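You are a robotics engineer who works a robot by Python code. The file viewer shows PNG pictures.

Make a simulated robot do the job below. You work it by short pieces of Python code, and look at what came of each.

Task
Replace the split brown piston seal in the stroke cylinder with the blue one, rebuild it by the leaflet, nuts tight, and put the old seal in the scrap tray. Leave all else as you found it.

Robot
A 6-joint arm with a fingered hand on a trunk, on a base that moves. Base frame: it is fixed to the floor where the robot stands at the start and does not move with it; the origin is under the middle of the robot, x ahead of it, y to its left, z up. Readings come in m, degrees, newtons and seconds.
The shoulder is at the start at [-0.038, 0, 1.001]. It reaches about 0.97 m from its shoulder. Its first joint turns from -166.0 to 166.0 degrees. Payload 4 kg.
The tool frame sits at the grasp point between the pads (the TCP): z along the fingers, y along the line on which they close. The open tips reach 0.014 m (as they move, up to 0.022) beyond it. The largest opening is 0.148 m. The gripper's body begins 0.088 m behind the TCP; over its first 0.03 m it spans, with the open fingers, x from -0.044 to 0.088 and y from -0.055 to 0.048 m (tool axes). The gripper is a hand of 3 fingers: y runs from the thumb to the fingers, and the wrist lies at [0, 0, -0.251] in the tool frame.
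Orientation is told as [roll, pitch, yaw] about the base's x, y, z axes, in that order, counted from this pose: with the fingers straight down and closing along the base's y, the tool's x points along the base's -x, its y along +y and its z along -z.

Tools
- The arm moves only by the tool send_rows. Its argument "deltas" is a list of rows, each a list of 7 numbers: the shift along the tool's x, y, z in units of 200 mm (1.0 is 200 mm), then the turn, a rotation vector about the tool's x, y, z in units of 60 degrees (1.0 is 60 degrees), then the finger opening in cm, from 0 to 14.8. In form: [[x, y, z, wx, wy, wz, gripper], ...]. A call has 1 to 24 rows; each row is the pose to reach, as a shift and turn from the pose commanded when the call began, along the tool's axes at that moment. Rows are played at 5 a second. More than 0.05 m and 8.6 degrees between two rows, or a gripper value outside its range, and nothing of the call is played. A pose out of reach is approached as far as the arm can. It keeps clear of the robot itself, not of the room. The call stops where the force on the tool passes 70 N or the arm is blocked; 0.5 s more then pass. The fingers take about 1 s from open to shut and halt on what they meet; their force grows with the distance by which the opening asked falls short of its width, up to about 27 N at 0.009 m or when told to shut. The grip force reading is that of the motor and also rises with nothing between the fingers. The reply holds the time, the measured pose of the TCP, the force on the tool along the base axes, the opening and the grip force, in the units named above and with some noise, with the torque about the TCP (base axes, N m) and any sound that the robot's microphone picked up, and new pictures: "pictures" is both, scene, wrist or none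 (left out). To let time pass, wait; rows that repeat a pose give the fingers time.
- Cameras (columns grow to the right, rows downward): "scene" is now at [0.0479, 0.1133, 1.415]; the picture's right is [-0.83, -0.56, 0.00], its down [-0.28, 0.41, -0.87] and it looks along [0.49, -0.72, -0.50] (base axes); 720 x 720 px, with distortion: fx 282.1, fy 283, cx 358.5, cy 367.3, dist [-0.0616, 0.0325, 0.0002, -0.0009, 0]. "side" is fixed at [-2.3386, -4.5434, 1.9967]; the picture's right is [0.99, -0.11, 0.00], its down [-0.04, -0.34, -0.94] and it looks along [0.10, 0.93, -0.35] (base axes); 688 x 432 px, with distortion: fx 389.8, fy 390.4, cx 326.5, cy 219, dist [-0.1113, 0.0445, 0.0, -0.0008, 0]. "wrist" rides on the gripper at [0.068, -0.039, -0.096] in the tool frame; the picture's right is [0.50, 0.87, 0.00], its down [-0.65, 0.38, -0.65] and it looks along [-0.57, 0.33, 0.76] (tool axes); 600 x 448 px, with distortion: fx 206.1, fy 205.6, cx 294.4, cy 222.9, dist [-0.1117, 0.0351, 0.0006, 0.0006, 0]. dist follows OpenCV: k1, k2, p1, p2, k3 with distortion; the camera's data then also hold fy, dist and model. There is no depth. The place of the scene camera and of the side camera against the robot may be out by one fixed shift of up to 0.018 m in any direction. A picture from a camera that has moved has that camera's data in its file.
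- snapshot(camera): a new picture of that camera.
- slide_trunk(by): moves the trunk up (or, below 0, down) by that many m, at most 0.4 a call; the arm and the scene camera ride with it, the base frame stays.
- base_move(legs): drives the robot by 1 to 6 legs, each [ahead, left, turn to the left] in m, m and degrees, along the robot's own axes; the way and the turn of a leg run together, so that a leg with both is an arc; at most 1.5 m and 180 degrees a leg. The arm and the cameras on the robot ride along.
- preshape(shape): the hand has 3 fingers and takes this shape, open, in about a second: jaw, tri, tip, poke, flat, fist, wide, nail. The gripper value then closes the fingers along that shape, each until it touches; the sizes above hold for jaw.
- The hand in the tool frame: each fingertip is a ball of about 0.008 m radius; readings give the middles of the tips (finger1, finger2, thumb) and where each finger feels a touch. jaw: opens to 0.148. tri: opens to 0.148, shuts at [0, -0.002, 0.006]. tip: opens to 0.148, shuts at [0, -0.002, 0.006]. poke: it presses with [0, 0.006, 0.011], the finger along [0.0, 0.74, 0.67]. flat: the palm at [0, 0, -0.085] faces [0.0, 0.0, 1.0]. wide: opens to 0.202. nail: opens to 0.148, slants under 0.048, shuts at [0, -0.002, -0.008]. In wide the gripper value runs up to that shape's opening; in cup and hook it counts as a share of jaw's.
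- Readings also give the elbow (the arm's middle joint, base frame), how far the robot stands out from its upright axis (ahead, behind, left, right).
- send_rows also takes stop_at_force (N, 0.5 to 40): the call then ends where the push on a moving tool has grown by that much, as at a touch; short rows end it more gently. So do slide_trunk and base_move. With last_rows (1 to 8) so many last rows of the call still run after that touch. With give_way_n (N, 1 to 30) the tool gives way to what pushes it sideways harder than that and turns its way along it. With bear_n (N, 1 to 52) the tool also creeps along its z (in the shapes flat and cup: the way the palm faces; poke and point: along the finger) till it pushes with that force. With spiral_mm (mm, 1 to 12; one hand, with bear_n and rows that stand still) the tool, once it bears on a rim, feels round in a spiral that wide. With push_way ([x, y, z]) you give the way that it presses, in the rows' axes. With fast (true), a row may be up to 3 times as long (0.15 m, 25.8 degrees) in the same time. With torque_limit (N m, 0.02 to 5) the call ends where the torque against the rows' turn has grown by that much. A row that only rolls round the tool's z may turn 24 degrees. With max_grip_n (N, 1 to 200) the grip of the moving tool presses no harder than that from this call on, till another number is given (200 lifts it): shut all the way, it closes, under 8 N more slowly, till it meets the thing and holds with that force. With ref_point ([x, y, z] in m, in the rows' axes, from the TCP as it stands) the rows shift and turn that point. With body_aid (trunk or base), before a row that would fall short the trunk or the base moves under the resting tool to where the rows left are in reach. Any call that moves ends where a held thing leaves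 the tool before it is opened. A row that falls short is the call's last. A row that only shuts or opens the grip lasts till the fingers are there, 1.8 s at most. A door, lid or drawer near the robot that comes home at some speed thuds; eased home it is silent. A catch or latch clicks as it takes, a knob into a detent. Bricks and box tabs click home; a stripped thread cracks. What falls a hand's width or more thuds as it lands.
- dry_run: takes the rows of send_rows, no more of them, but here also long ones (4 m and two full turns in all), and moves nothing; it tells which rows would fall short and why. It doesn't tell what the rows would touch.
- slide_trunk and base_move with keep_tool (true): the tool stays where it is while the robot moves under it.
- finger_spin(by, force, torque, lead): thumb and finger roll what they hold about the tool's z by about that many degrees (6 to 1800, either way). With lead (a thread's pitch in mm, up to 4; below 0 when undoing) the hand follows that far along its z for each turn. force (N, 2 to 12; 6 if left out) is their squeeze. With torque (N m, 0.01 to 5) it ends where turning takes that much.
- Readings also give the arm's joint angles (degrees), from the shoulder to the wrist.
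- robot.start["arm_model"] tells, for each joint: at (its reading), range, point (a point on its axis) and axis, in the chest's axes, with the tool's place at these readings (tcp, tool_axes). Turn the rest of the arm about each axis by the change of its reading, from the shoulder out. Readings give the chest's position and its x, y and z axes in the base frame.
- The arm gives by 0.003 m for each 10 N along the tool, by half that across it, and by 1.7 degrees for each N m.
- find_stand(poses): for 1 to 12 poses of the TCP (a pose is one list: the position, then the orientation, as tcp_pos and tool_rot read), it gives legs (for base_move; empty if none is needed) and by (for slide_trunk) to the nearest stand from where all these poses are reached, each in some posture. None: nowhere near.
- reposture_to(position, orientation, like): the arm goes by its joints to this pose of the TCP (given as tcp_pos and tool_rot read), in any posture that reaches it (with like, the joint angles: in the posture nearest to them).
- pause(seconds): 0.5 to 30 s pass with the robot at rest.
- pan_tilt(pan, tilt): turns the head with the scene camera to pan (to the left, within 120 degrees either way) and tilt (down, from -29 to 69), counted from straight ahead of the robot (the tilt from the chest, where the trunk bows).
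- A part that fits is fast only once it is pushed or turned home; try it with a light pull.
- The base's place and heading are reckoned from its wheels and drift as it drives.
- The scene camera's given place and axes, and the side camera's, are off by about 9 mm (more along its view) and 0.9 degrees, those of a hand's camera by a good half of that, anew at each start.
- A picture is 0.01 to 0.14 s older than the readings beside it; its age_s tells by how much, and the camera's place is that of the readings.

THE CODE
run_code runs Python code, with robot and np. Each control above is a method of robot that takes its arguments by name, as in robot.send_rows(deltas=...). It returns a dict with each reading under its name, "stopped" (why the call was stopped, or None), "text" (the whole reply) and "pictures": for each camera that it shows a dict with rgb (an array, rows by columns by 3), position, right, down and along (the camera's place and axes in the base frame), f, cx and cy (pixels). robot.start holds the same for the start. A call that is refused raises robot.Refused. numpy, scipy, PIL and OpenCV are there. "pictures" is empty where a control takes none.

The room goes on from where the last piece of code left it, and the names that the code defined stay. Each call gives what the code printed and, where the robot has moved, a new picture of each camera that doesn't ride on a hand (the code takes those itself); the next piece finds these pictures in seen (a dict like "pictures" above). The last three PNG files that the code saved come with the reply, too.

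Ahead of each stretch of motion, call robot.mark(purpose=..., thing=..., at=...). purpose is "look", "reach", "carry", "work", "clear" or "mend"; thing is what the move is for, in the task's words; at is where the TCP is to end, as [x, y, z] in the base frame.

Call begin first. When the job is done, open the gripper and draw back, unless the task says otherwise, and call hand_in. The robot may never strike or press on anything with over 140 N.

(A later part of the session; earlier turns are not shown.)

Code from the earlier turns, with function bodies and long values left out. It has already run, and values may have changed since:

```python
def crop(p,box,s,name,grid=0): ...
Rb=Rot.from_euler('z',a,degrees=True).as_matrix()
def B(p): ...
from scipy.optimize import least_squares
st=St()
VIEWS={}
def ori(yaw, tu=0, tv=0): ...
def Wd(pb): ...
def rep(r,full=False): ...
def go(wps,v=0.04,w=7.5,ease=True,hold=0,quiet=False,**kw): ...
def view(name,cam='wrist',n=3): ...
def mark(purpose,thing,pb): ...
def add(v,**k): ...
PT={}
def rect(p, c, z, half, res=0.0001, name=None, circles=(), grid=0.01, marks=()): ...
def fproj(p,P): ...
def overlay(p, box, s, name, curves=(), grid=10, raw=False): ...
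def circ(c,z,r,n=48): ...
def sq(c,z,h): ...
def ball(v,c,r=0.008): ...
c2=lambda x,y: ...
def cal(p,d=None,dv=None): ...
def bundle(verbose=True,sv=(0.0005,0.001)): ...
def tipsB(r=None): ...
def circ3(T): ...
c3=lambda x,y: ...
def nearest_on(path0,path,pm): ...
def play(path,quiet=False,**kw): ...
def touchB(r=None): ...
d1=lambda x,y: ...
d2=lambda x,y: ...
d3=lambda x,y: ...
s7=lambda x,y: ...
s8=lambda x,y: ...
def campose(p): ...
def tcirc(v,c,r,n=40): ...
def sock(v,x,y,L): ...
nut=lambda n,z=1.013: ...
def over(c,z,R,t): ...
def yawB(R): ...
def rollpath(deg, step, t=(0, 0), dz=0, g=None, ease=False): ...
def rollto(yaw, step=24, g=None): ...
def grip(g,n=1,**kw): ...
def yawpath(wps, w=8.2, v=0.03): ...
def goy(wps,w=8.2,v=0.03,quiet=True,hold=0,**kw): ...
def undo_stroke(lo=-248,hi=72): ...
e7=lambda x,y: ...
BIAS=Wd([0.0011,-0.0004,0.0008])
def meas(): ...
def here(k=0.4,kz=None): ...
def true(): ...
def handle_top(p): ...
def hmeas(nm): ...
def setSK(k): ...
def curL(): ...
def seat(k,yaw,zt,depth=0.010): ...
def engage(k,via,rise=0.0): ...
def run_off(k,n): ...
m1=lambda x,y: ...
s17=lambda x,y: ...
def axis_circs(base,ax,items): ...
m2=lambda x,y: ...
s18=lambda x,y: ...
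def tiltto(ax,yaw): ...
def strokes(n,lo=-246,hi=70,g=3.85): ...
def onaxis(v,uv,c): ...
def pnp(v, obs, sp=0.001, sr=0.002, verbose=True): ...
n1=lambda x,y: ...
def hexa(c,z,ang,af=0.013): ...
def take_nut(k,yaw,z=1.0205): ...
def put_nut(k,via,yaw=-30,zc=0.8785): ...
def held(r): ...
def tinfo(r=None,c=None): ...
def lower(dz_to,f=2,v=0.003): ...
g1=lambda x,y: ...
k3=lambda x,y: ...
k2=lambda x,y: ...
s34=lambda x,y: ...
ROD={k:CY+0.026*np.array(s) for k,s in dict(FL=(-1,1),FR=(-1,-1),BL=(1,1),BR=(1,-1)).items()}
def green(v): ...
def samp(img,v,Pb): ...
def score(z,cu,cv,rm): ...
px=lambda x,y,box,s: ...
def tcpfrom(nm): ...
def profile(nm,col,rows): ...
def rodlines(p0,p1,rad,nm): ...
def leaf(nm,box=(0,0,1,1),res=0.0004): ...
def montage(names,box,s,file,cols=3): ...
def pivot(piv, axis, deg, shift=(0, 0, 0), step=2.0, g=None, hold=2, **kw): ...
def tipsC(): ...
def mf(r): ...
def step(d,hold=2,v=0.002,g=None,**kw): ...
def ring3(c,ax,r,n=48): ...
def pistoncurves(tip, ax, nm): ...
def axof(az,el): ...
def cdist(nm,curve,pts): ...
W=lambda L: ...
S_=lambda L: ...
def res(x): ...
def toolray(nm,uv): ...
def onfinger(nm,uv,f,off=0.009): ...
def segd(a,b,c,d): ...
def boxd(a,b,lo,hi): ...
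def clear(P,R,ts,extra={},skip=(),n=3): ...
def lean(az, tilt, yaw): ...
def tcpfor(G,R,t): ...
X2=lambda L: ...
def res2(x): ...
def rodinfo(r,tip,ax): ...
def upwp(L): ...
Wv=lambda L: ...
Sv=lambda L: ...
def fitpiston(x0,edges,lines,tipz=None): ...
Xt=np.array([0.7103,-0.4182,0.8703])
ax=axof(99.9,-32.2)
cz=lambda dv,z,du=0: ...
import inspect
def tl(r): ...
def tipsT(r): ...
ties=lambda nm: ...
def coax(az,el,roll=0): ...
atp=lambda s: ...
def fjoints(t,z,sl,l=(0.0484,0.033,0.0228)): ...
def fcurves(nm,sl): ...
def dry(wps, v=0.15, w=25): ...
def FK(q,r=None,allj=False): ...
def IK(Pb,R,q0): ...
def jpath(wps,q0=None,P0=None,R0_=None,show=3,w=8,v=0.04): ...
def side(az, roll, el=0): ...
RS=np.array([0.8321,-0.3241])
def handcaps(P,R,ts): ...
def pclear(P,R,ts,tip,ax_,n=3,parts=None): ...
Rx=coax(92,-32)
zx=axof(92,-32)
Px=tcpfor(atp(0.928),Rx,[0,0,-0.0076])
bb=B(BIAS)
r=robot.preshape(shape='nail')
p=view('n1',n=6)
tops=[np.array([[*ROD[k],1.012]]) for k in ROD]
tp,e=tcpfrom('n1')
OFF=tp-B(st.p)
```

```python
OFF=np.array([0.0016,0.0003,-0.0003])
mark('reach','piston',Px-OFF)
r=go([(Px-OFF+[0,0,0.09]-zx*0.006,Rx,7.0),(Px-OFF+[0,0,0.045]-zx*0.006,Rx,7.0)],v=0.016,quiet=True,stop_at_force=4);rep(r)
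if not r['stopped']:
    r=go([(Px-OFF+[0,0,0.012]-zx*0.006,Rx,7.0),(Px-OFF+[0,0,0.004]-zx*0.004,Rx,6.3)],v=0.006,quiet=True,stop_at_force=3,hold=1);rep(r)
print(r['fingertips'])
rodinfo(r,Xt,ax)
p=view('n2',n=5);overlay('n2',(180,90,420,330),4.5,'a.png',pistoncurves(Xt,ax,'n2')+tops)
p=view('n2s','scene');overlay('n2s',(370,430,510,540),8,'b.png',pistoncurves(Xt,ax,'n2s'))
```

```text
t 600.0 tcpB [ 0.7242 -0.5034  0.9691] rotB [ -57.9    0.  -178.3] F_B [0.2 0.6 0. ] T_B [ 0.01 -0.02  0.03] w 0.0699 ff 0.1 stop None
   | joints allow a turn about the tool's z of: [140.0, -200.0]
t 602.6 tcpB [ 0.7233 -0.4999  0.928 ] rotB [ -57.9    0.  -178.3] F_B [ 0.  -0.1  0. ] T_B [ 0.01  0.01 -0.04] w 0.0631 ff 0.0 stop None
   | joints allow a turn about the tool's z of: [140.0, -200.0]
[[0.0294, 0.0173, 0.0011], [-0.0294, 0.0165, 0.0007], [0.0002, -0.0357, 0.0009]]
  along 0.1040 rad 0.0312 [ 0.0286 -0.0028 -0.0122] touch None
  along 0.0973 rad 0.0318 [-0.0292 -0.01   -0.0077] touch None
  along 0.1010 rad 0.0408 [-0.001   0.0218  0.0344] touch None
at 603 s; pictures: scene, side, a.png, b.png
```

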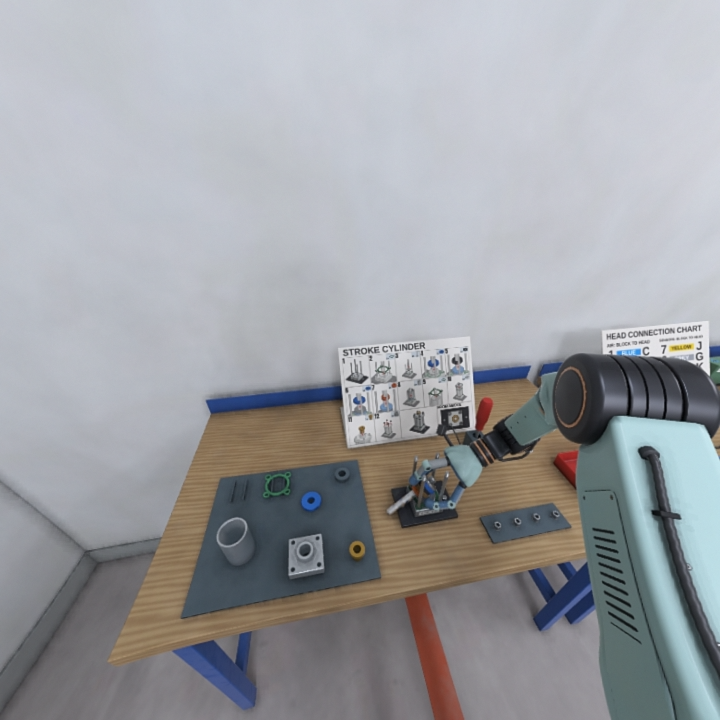

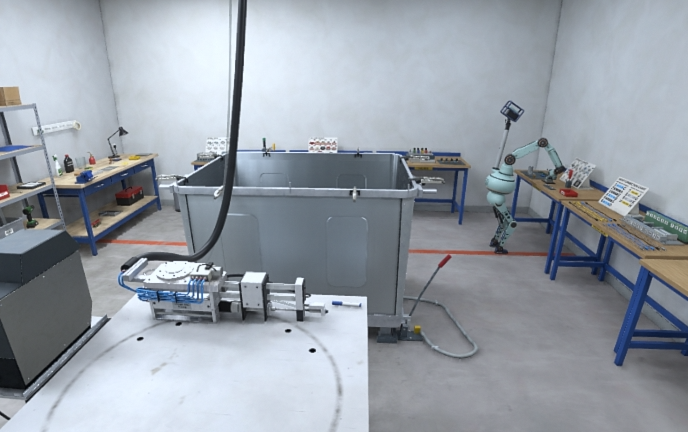

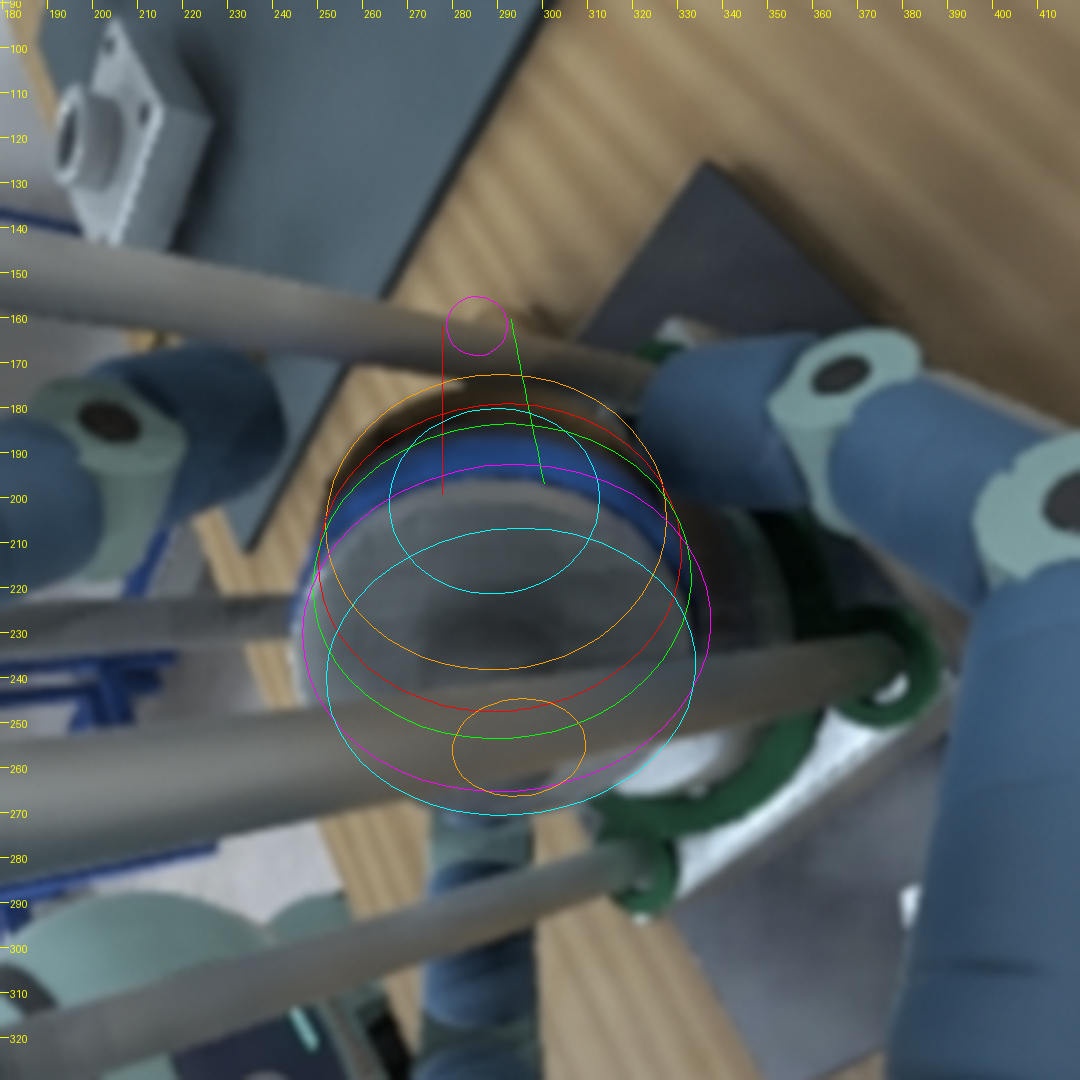

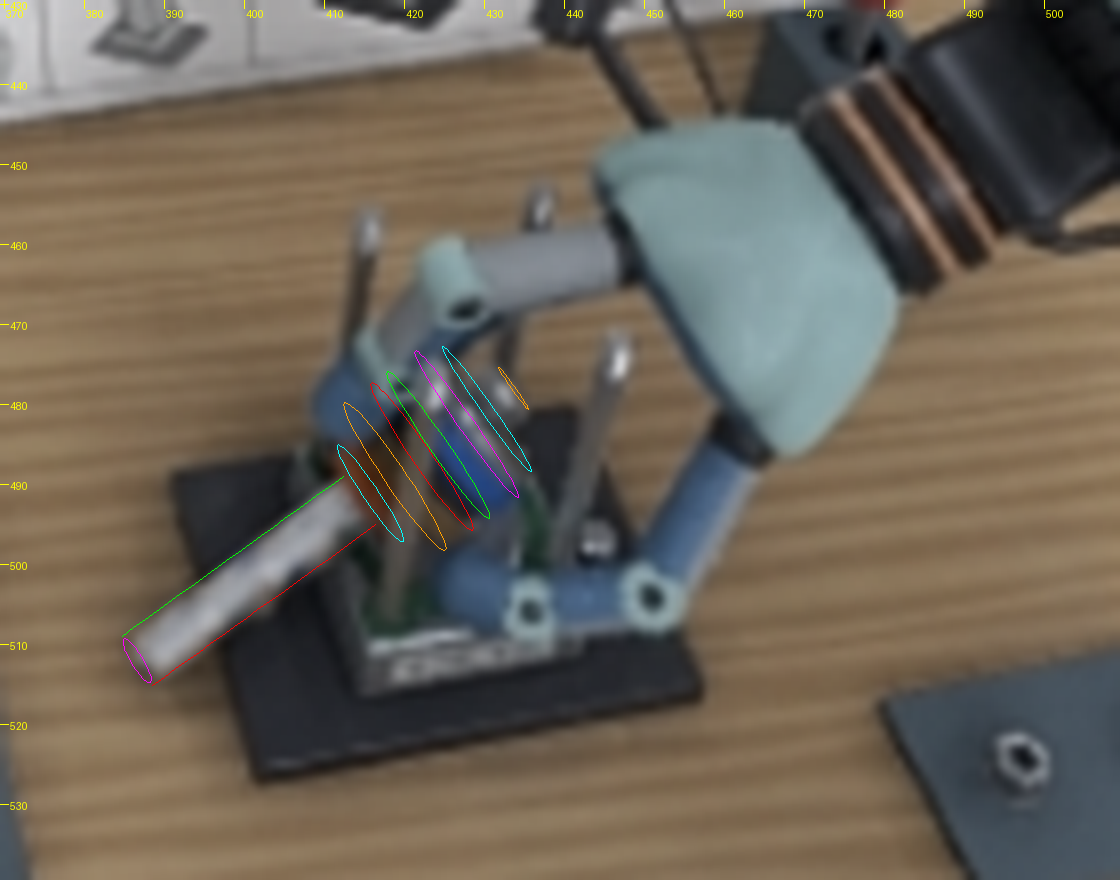

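```python
yx=(Rb.T@Rx)[:,1]
c=B(st.p)+yx*0.004-zx*0.0005
r=go([(c,Rx,6.3)],v=0.002,ease=False,quiet=True)
r=grip(0,2,max_grip_n=4);rep(r,True);rodinfo(r,Xt,ax)
p=view('n3',n=5);overlay('n3',(180,90,420,330),4.5,'a.png',pistoncurves(Xt,ax,'n3')[2:6])
p=view('n3s','scene');crop(p,(370,430,510,540),8,'b.png',10)
```

```text
t 605.2 tcpB [ 0.7247 -0.5042  0.924 ] rotB [ -57.8    0.  -178.2] F_B [-0.1 -0.3 -0.5] T_B [-0.05 -0.02 -0.03] w 0.0447 ff 3.7 stop None
   | mean force: [-0.5, -0.23, -0.55]
   | fingertips: [[0.0229, 0.0122, -0.0088], [-0.0251, 0.0134, -0.0082], [0.0004, -0.0314, -0.0066]]
   | touch: [[0.0201, 0.0094, -0.0071], [-0.0203, 0.0131, -0.0029], [-0.0002, -0.0263, -0.0108]]
   | joint angles: [23.3, 41.9, 0.0, 97.3, 54.4, 77.8, 29.0]
   | joints allow a turn about the tool's z of: [140.0, -200.0]
  along 0.1147 rad 0.0256 [ 0.0221 -0.004  -0.0123] touch [-0.0029  0.0028  0.0014]
  along 0.1084 rad 0.0291 [-0.0249 -0.0109 -0.0102] touch [ 0.0046  0.0048 -0.0025]
  along 0.1101 rad 0.0307 [-0.0005  0.0165  0.0259] touch [-0.0004 -0.0062 -0.0021]
at 605 s; pictures: scene, side, a.png, b.png
```

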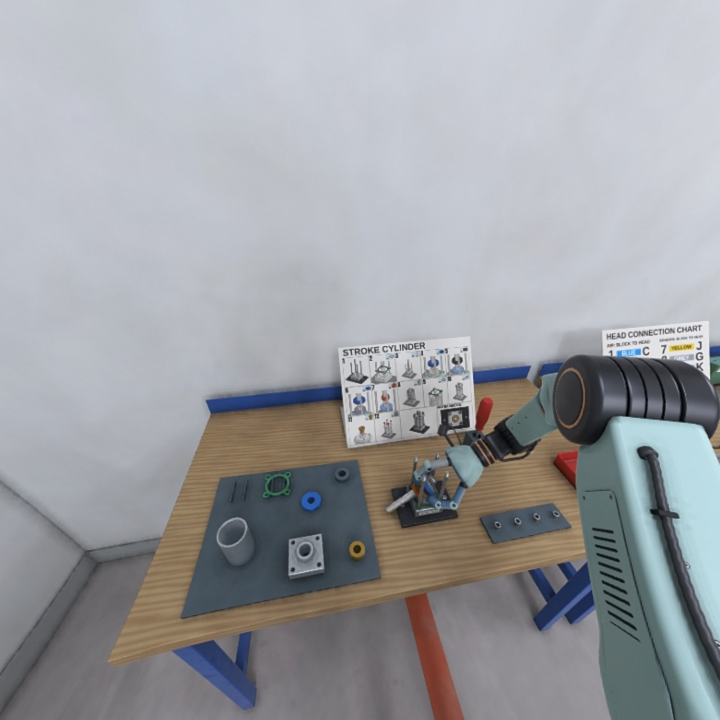

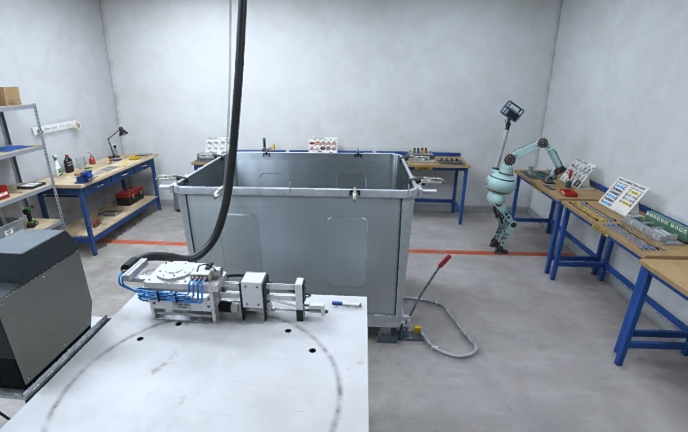

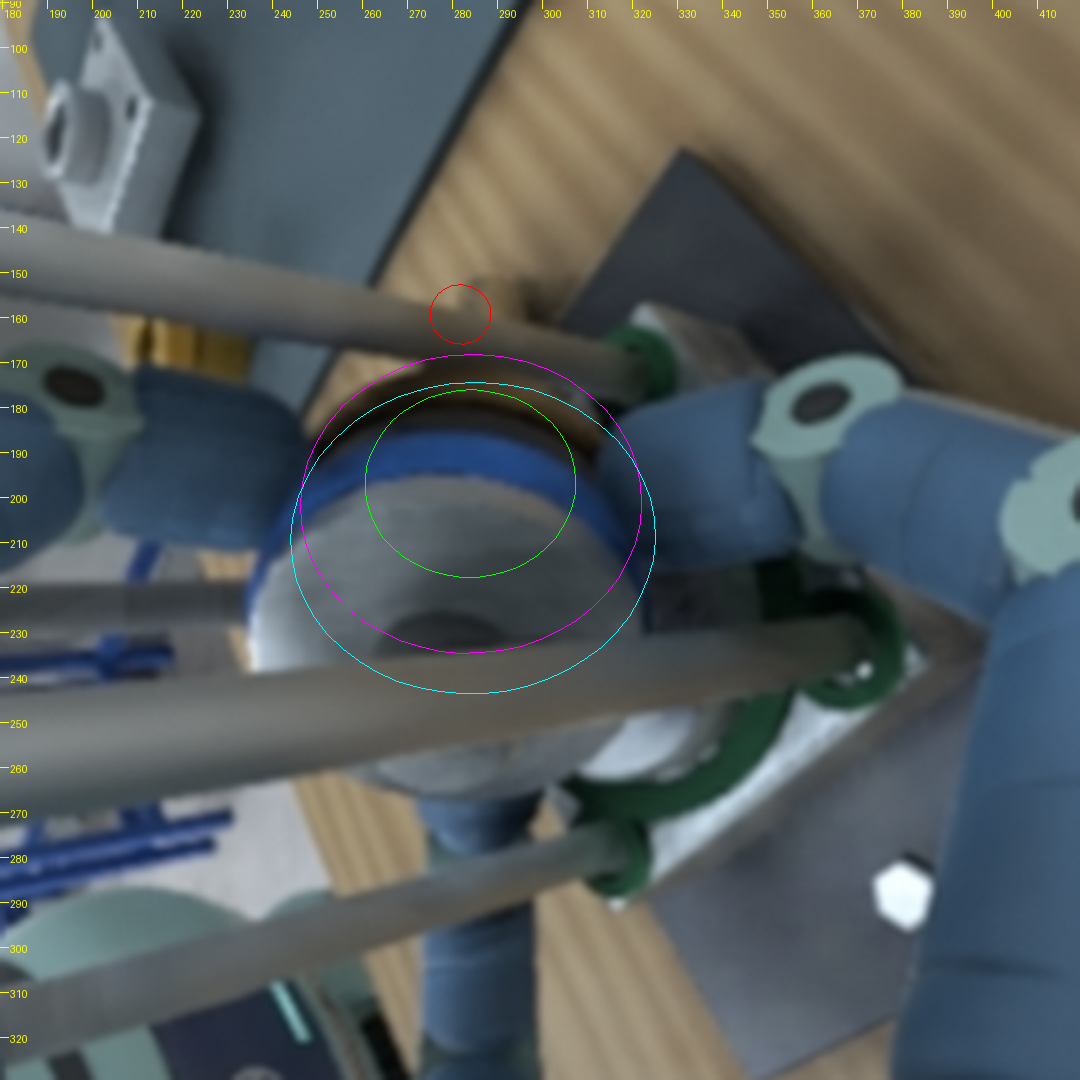

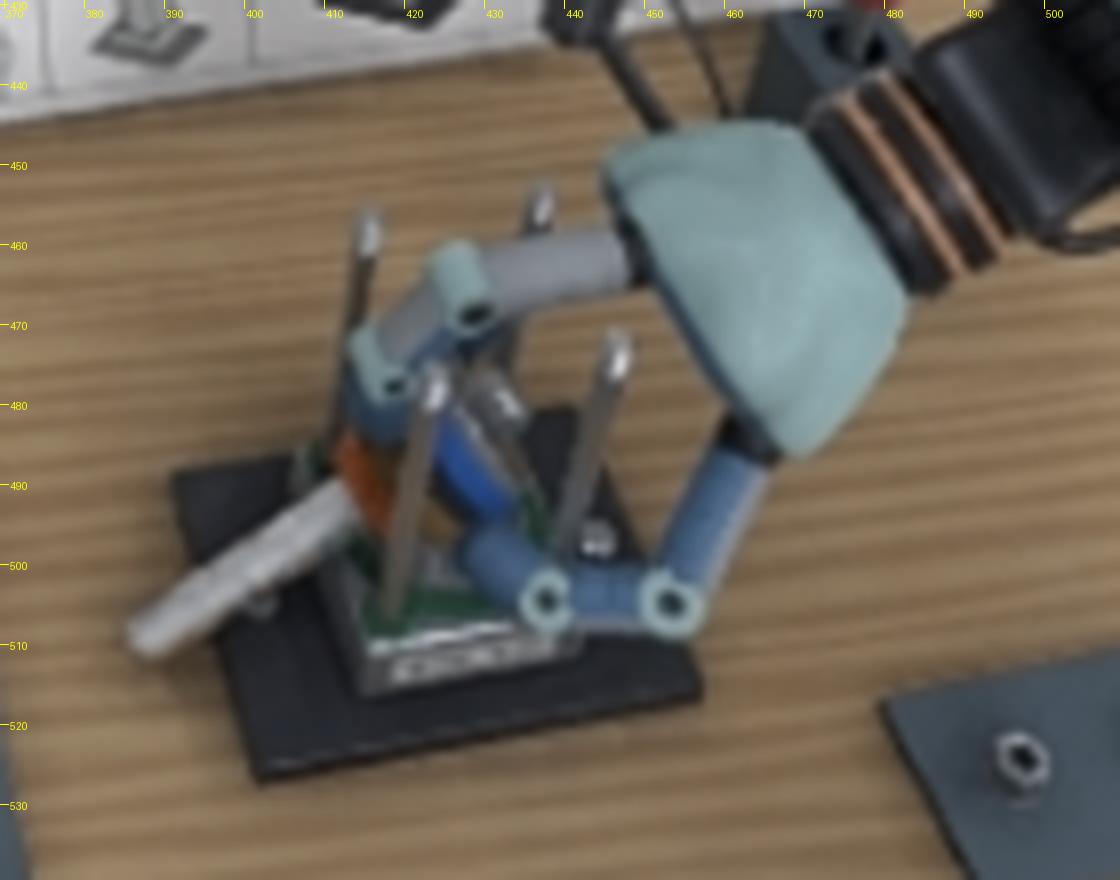

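```python
mark('carry','piston',[*RS,0.975])
r=grip(0,3,max_grip_n=18);rep(r,True)
c=B(st.p)
r=go([(c+[0,-0.0005,0.025],Rx,0)],v=0.005,quiet=True,hold=1);rep(r,True)
p=view('n4',n=5);crop(p,(180,90,420,330),4.5,'a.png',10)
p=view('n4s','scene');crop(p,(370,420,510,530),8,'b.png',10)
```

```text
t 606.1 tcpB [ 0.7247 -0.5042  0.924 ] rotB [ -57.8    0.  -178.3] F_B [-0.9 -1.1  0.2] T_B [-0.02  0.02 -0.03] w 0.0398 ff 12.7 stop None
   | mean force: [-0.79, -0.38, 0.06]
   | fingertips: [[0.0227, 0.0126, -0.0092], [-0.0238, 0.0145, -0.0082], [0.0004, -0.0314, -0.0066]]
   | touch: [[0.021, 0.0083, -0.0028], [-0.0186, 0.0149, -0.002], [-0.0028, -0.0267, -0.0031]]
   | joint angles: [23.3, 41.9, 0.0, 97.3, 54.5, 77.8, 29.0]
   | joints allow a turn about the tool's z of: [140.0, -200.0]
t 608.0 tcpB [ 0.724  -0.5049  0.9485] rotB [ -57.8    0.  -178.2] F_B [ 0.2  0.  -3.2] T_B [-0.06 -0.05 -0.01] w 0.0389 ff 17.9 stop None
   | fingertips: [[0.0227, 0.0126, -0.0092], [-0.0242, 0.0142, -0.0076], [0.0004, -0.0314, -0.0066]]
   | touch: [[0.0202, 0.0078, -0.0016], [-0.0191, 0.0133, -0.0009], [-0.0039, -0.0264, -0.003]]
   | joint angles: [23.5, 39.0, 0.0, 97.8, 53.9, 79.3, 30.8]
   | joints allow a turn about the tool's z of: [140.0, -200.0]
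at 608 s; pictures: scene, side, a.png, b.png
```

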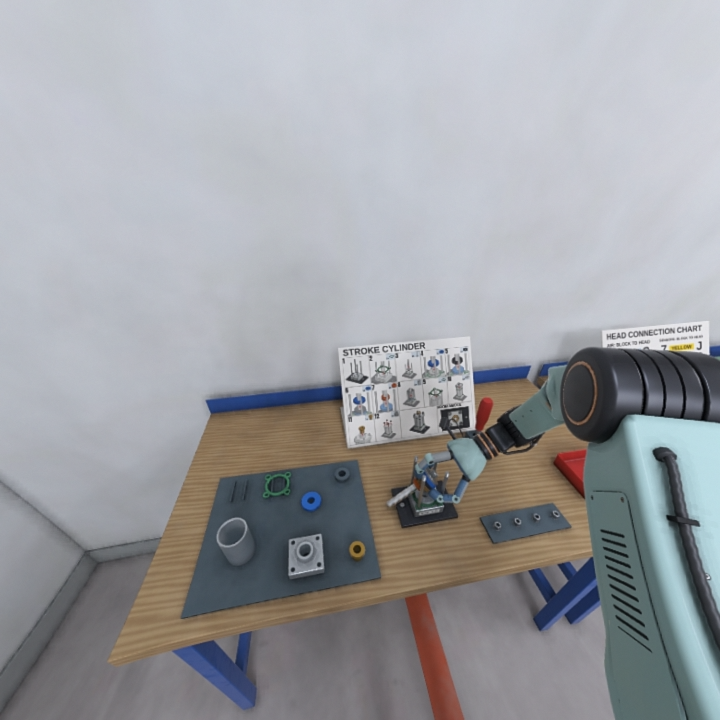

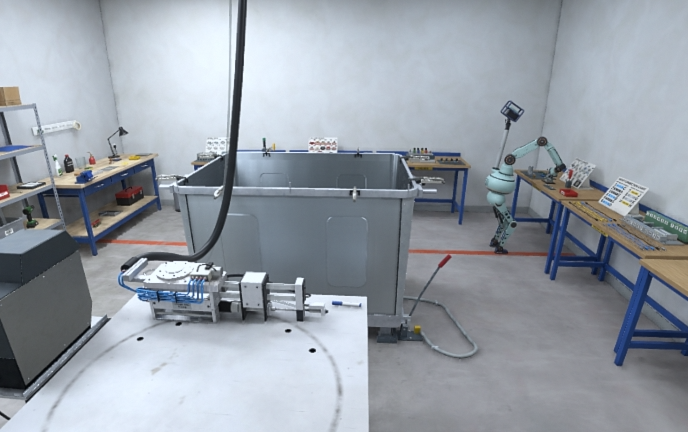

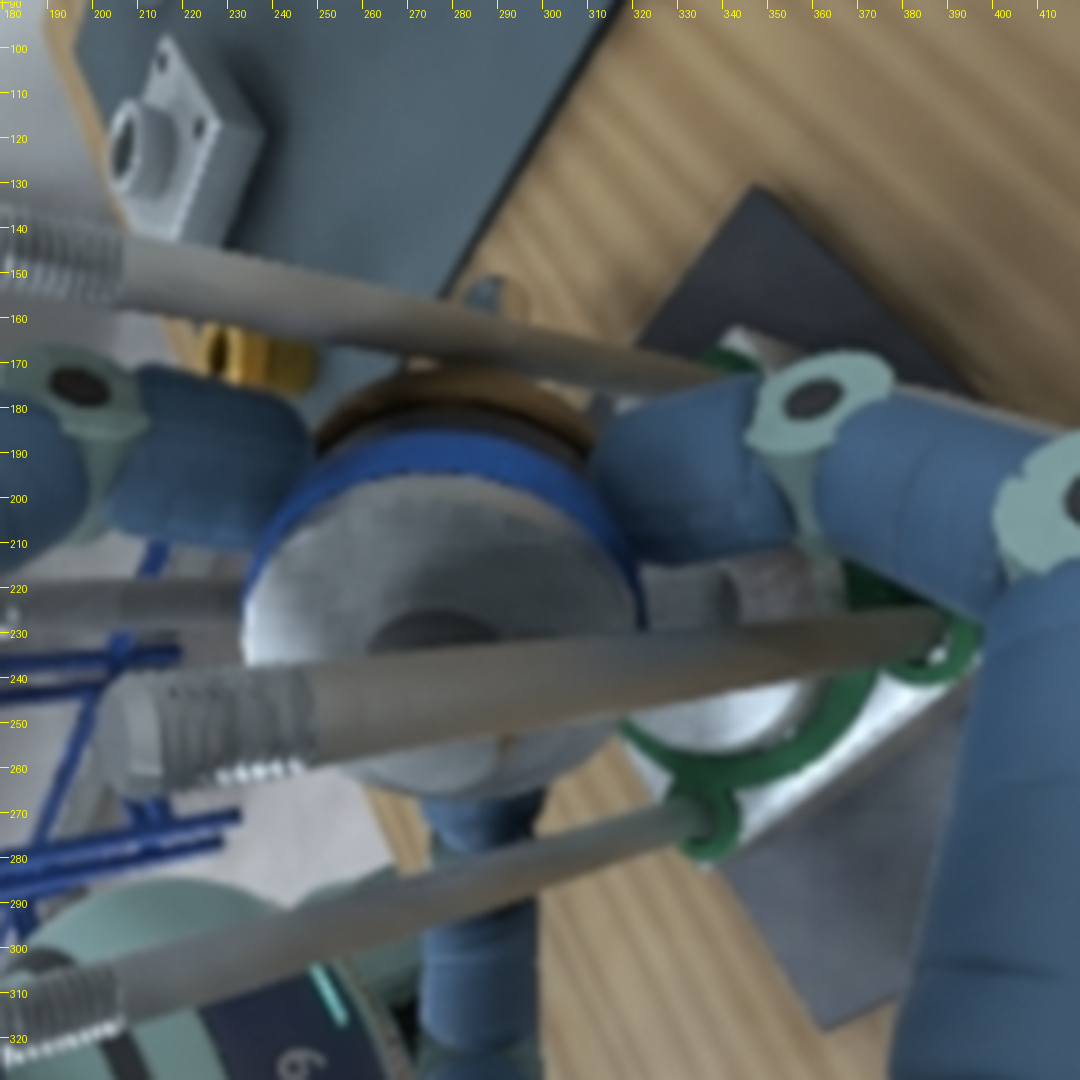

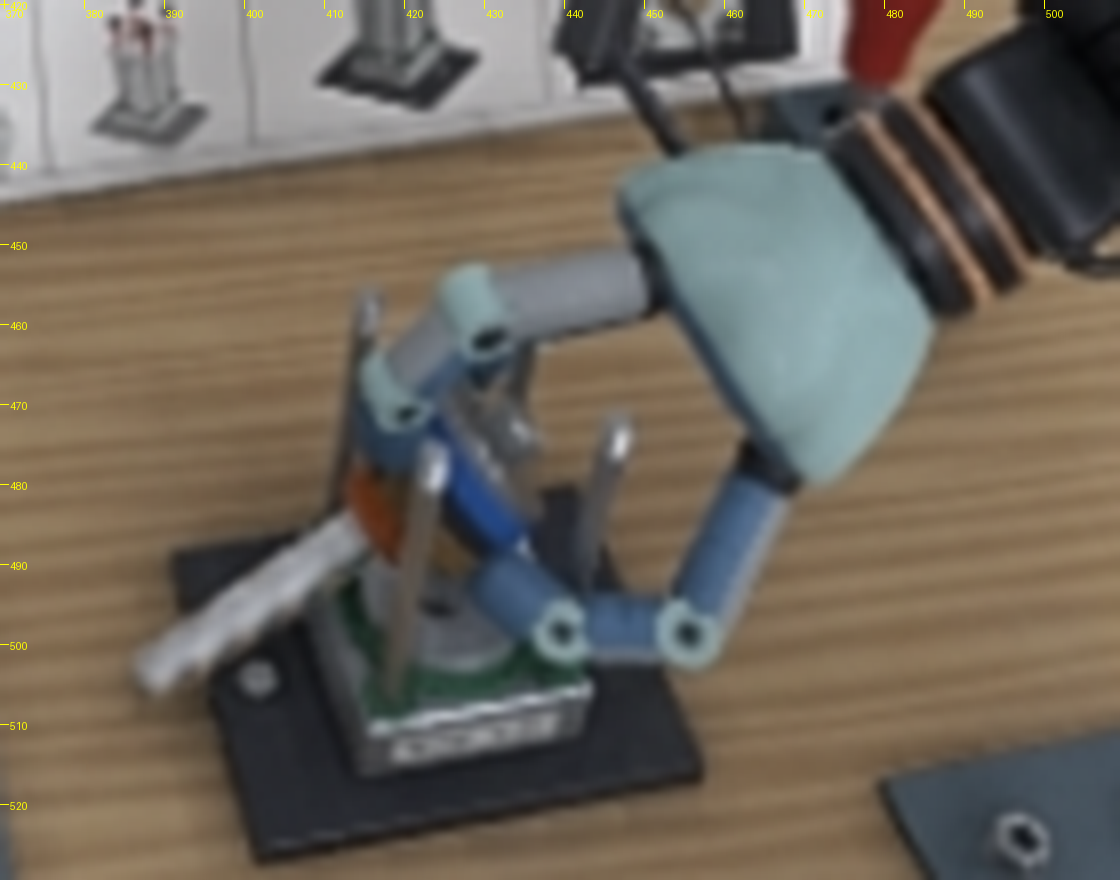

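```python
c=B(st.p)
r=go([(c+[0,0,0.07],Rx,0),(c+[0.002,0.003,0.112],Rx,0),([0.765,-0.425,1.055],lean(-88,47,-160),0),([*RS,1.003],ori(-120),0)],v=0.018,w=6,quiet=True,hold=2);rep(r,True)
st.yaw=-120
p=view('n5',n=5);crop(p,(200,90,380,290),5.5,'a.png',10)
p=view('n5s','scene',n=5);crop(p,(300,400,390,500),11,'b.png',10)
```

```text
t 613.5 tcpB [ 0.8336 -0.3239  1.0025] rotB [  -0.1    0.1 -120.2] F_B [-0.4 -0.2 -3.9] T_B [ 0.01 -0.04  0.01] w 0.0443 ff 17.9 stop None
   | mean force: [0.09, -0.07, -3.97]
   | fingertips: [[0.022, 0.0126, -0.0091], [-0.0256, 0.0137, -0.0077], [0.0002, -0.0315, -0.0064]]
   | touch: [[0.0191, 0.0085, -0.0022], [-0.0196, 0.0137, -0.0017], [-0.004, -0.0277, 0.0]]
   | joint angles: [-17.9, 35.1, 0.0, 71.1, -2.7, 66.0, 48.6]
   | joints allow a turn about the tool's z of: [120.0, -220.0]
at 614 s; pictures: scene, side, a.png, b.png
```

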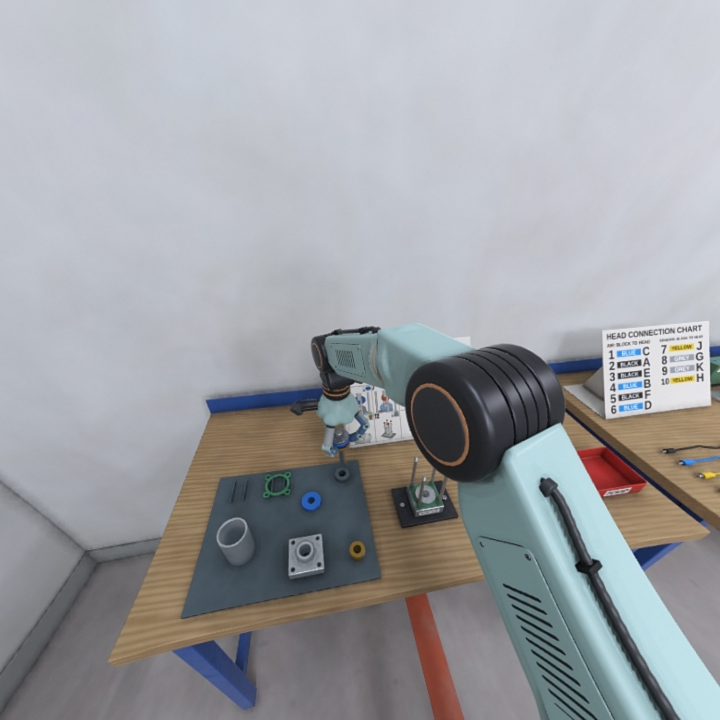

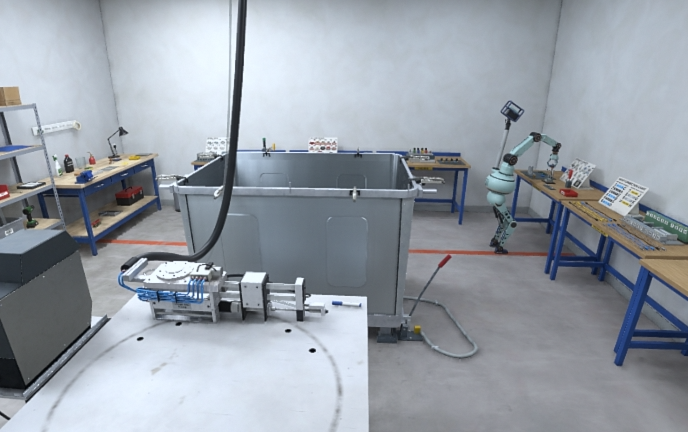

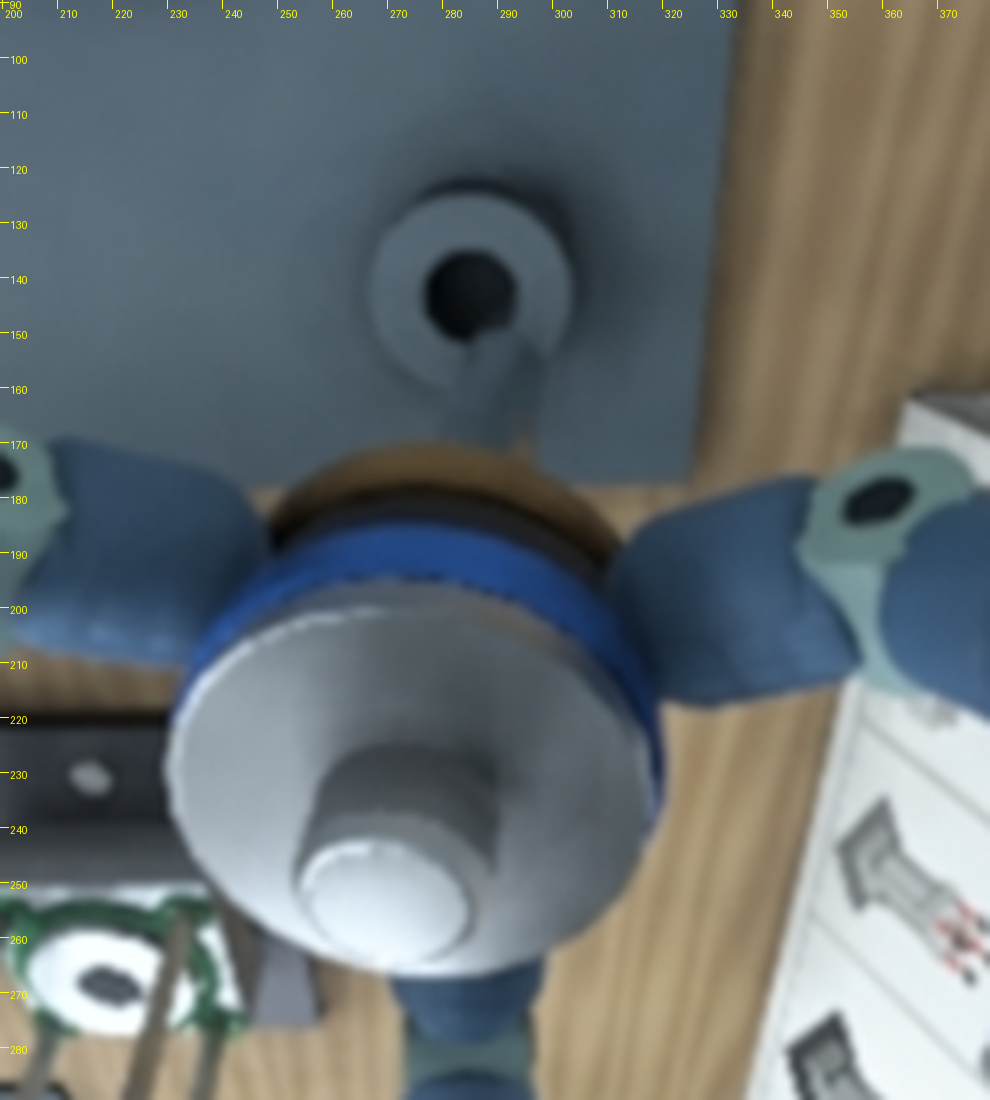

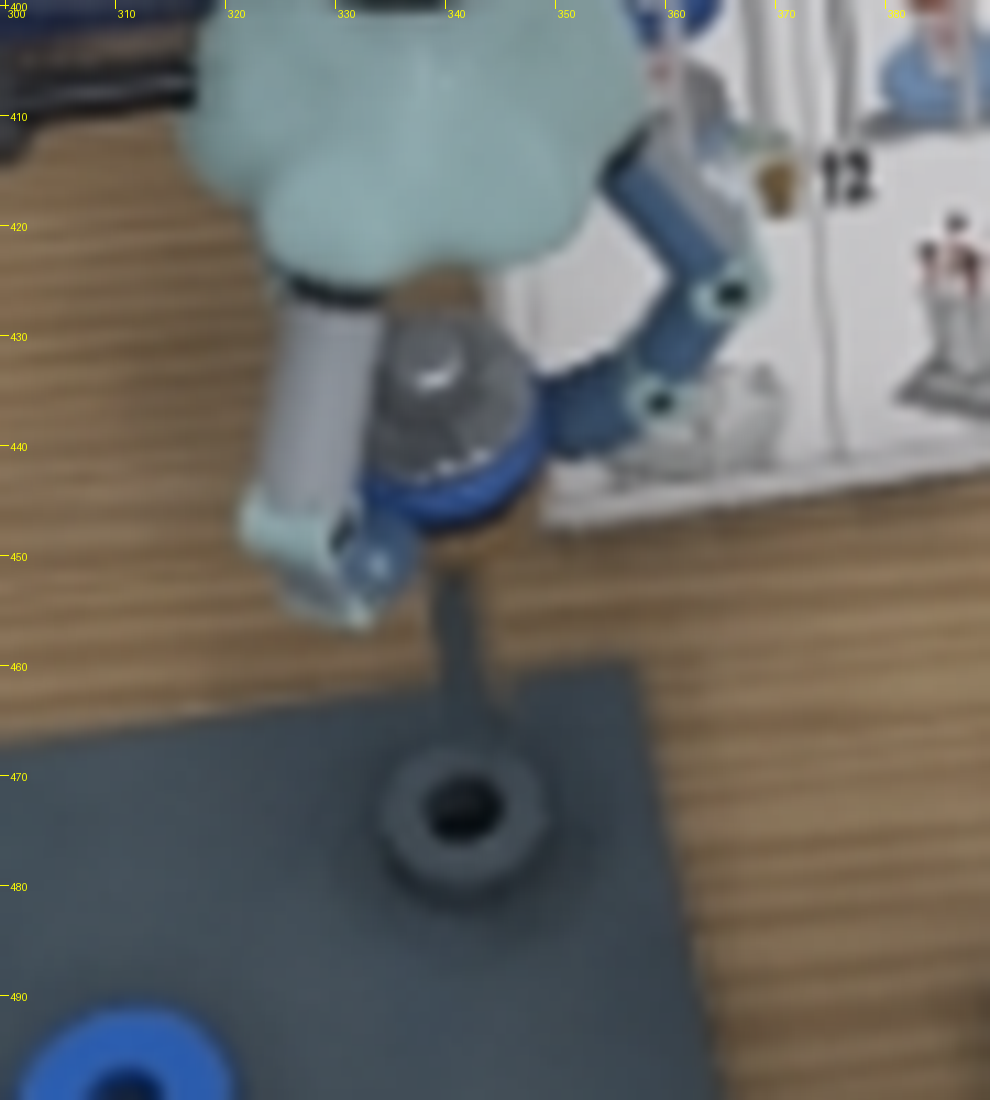

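```python
def enh(nm,box,s,file,lo=None,hi=None,grid=10):
    im=VIEWS[nm]['rgb'].astype(float);x0,y0,x1,y1=box;sub=im[y0:y1,x0:x1]
    lo_=np.percentile(sub,1,axis=(0,1)) if lo is None else lo;hi_=np.percentile(sub,99,axis=(0,1)) if hi is None else hi
    crop(np.clip((im-lo_)/(hi_-lo_)*255,0,255).astype(np.uint8),box,s,file,grid)
p=view('n5',n=14);p=view('n5s','scene',n=14)
enh('n5',(262,118,312,178),16,'a.png',grid=5)
enh('n5s',(326,444,356,486),24,'b.png',grid=5)
crop(VIEWS['n5'],(220,160,330,275),9,'c.png',10)
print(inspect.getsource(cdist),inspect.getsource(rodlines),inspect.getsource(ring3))
```

```text
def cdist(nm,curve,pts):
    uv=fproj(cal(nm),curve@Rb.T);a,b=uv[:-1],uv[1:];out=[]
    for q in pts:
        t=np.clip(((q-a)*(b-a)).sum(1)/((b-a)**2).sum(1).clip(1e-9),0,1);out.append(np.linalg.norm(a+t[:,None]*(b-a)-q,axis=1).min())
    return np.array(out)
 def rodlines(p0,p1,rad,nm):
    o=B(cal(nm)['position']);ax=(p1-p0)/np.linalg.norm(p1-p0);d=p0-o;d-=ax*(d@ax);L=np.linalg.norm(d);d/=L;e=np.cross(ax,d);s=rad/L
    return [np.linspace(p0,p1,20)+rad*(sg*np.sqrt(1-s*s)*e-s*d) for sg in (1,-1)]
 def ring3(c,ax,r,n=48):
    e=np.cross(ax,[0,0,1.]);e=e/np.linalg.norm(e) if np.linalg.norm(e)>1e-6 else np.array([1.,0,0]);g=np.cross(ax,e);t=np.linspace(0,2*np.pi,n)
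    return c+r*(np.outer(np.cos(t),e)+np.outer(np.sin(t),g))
at 614 s; pictures: a.png, b.png, c.png
```

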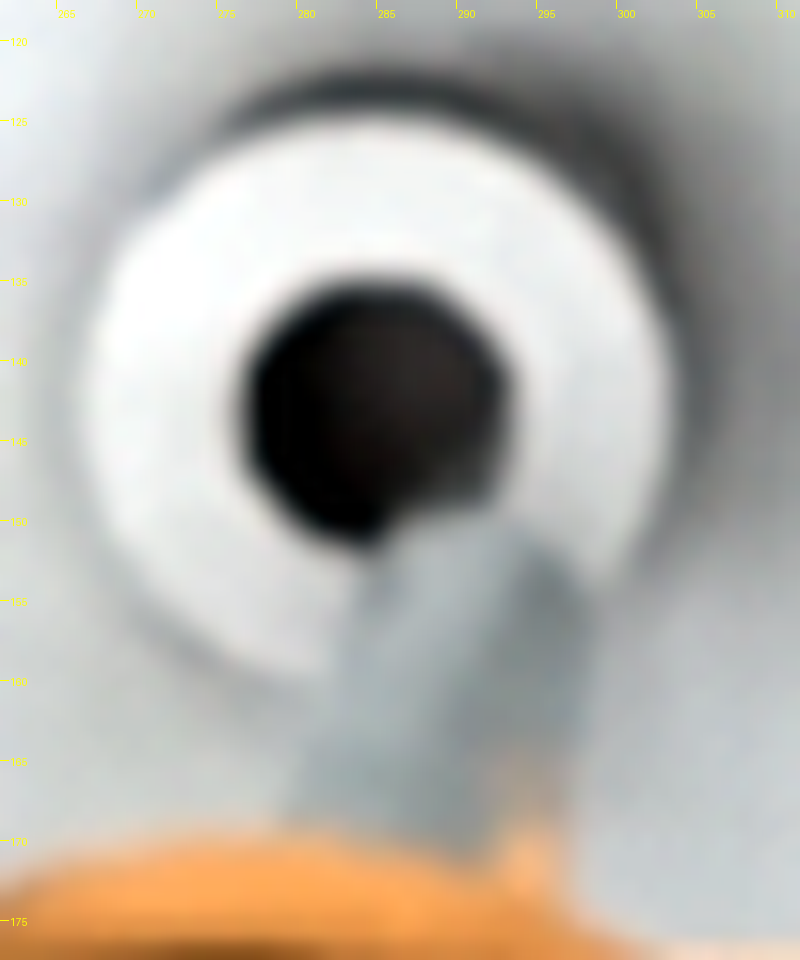

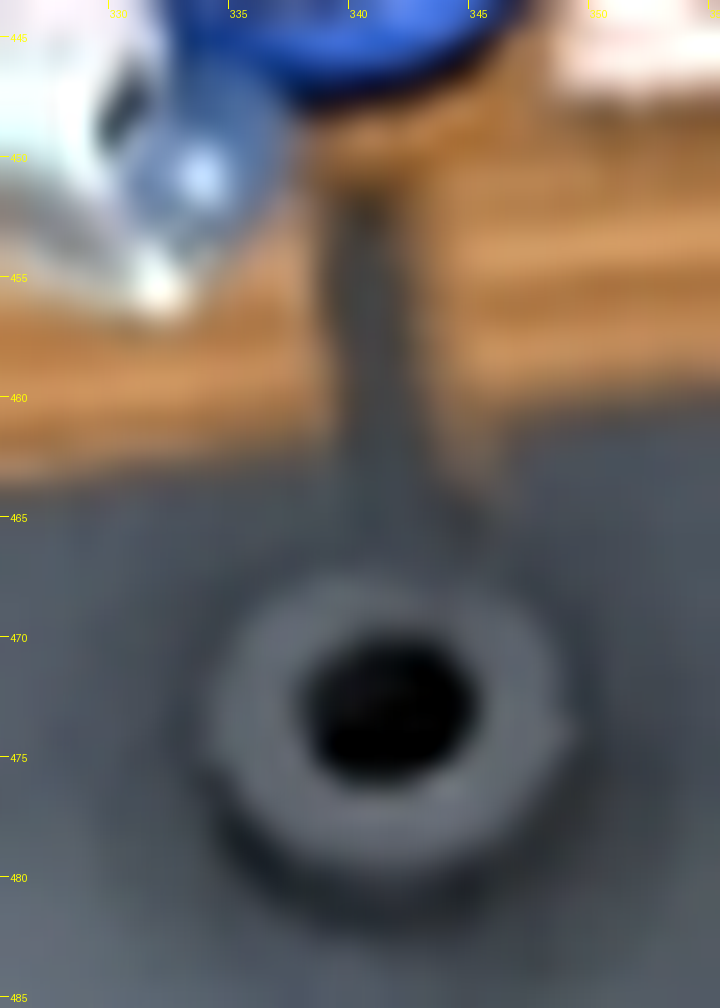

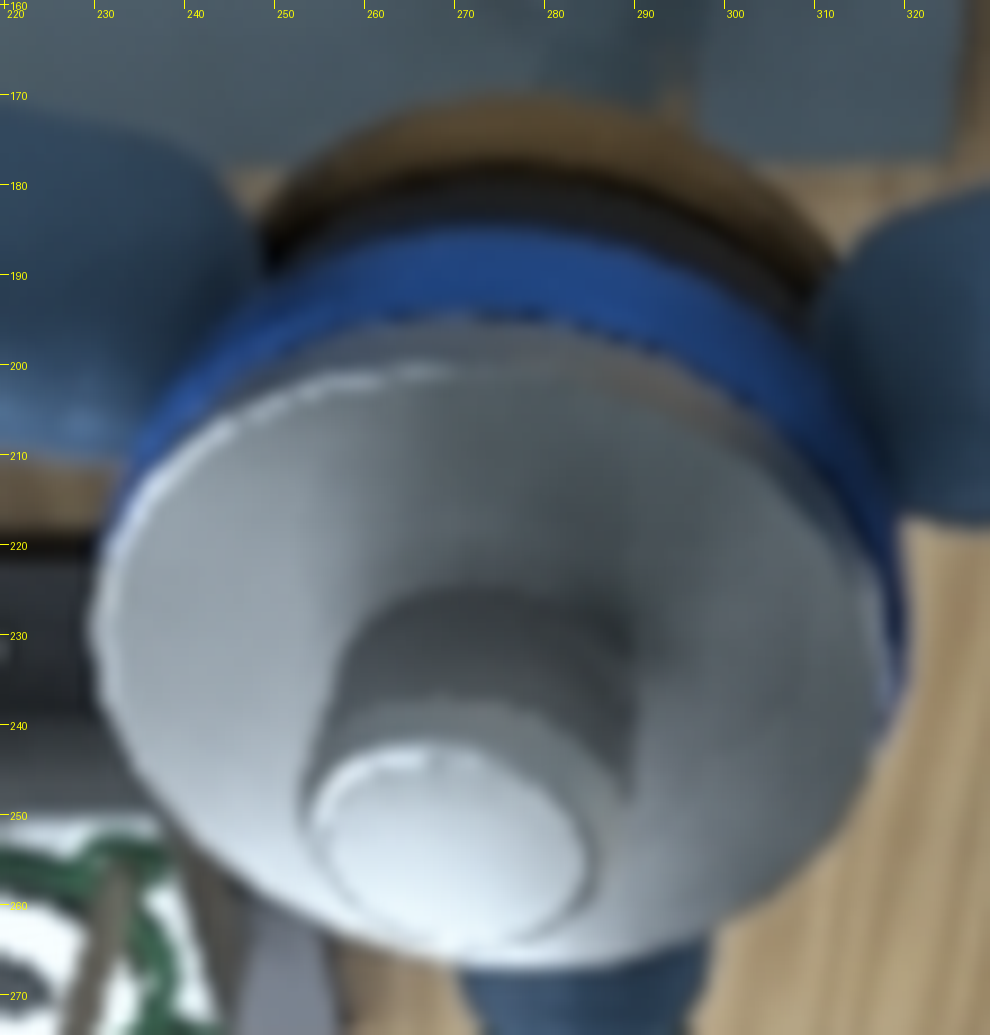

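```python
def PX(L,box,s): return [np.array([x/s+box[0]-.5,y/s+box[1]-.5]) for x,y in L]
bc,ba,bs=(220,160),(262,118),(326,444)
E=[('n5','fl',PX([(88,620),(128,510),(230,425),(350,380),(430,368),(800,872),(700,932),(600,964),(520,969),(300,927),(200,850),(130,770)],bc,9)),
 ('n5','se',PX([(312,820),(345,775),(420,750),(490,752),(560,800),(590,860),(560,920),(480,945),(400,930),(335,875)],bc,9)),
 ('n5','sb',PX([(338,675),(380,612),(470,585),(560,598)],bc,9)),
 ('n5','bf',PX([(270,200),(350,140),(440,103),(520,93),(600,103),(700,135),(780,185),(835,245)],bc,9)),
 ('n5','bd',PX([(300,285),(400,238),(500,225),(600,235),(700,275),(780,330)],bc,9)),
 ('n5','tp',PX([(390,525),(450,505),(500,515),(560,555)],ba,16))]
LN=[('n5',PX([(335,660),(312,730),(285,810),(592,640),(585,720),(575,830)],ba,16)),('n5s',PX([(318,270),(332,370),(342,440),(505,450),(505,500)],bs,24))]
# the stand's hole
hp=PX([(243,410),(265,330),(330,280),(400,272),(470,305),(512,380),(510,450),(350,548),(280,510)],ba,16)
s=least_squares(lambda x:cdist('n5',circ(x[:2],0.880,x[2]),hp),[*RS,0.009],x_scale=.001);print('hole in wrist view',s.x,np.abs(s.fun).mean());HW=s.x[:2]
print('scene: hole px',PX([(390,708)],bs,24),fproj(cal('n5s'),Wd([*HW,0.880])[None]))
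pnp('n5s',[([*HW,0.880],PX([(390,708)],bs,24)[0])],sp=0.003,sr=0.005)
def f(x):
    tip=x[:3];a_=np.array([x[3],x[4],-1]);a_/=np.linalg.norm(a_);at=lambda z:tip-a_*(1.031-z)
    G={'fl':(x[5],x[6]),'se':(x[7],x[8]),'sb':(x[5],0.008),'bf':(0.9345,0.0245),'bd':(0.919,0.0245),'tp':(1.030,0.0075)};o=[]
    for nm,k,pts in E: o+=list(cdist(nm,ring3(at(G[k][0]),a_,G[k][1],90),pts))
    for nm,pts in LN: o+=list(np.minimum(*[cdist(nm,l,pts) for l in rodlines(at(0.94),at(1.04),0.008,nm)]))
    return np.r_[o,(x[5]-0.901)/0.002,(x[7]-0.891)/0.002]
s=least_squares(f,[0.828,-0.330,0.900,-0.05,-0.05,0.901,0.0225,0.891,0.0063],x_scale=[.001]*3+[.01]*2+[.001]*4,loss='soft_l1');print(s.x,np.abs(s.fun).mean())
Tt=s.x[:3];Ta=np.array([s.x[3],s.x[4],-1]);Ta/=np.linalg.norm(Ta)
overlay('n5',(220,110,330,275),6.5,'a.png',pistoncurves(Tt,Ta,'n5')+[circ(HW,0.88,0.009)])
overlay('n5s',(320,420,366,486),16,'b.png',pistoncurves(Tt,Ta,'n5s')+[circ(HW,0.88,0.009)])
rodinfo(st.r,Tt,Ta);print(tcpfrom('n5'),B(st.p))
```

```text
hole in wrist view [ 0.833  -0.3237  0.0096] 0.1671197986600989
scene: hole px [array([341.75, 473.  ])] [[341.3185 472.9904]]
n5s dv [-0.4 -0.  -0. ] [ 0.   -0.05  0.02] res [[-0.0, -0.0]]
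[ 0.8394 -0.3293  0.9025  0.0735 -0.0595  0.9043  0.023   0.8927  0.0074] 0.6600827506581675
  along 0.1092 rad 0.0277 [0.0253 0.0112 0.0012] touch [-0.005  -0.0004 -0.0069]
  along 0.1070 rad 0.0305 [ 0.0021 -0.0304  0.002 ] touch [ 0.003   0.0052 -0.006 ]
  along 0.1104 rad 0.0279 [-0.0237  0.0145 -0.0026] touch [ 0.0012 -0.0055 -0.0065]
(array([ 0.8351, -0.323 ,  1.0035]), array([  -0.0918,    0.0902, -120.0861])) [ 0.8321 -0.3241  1.003 ]
at 614 s; pictures: a.png, b.png
```

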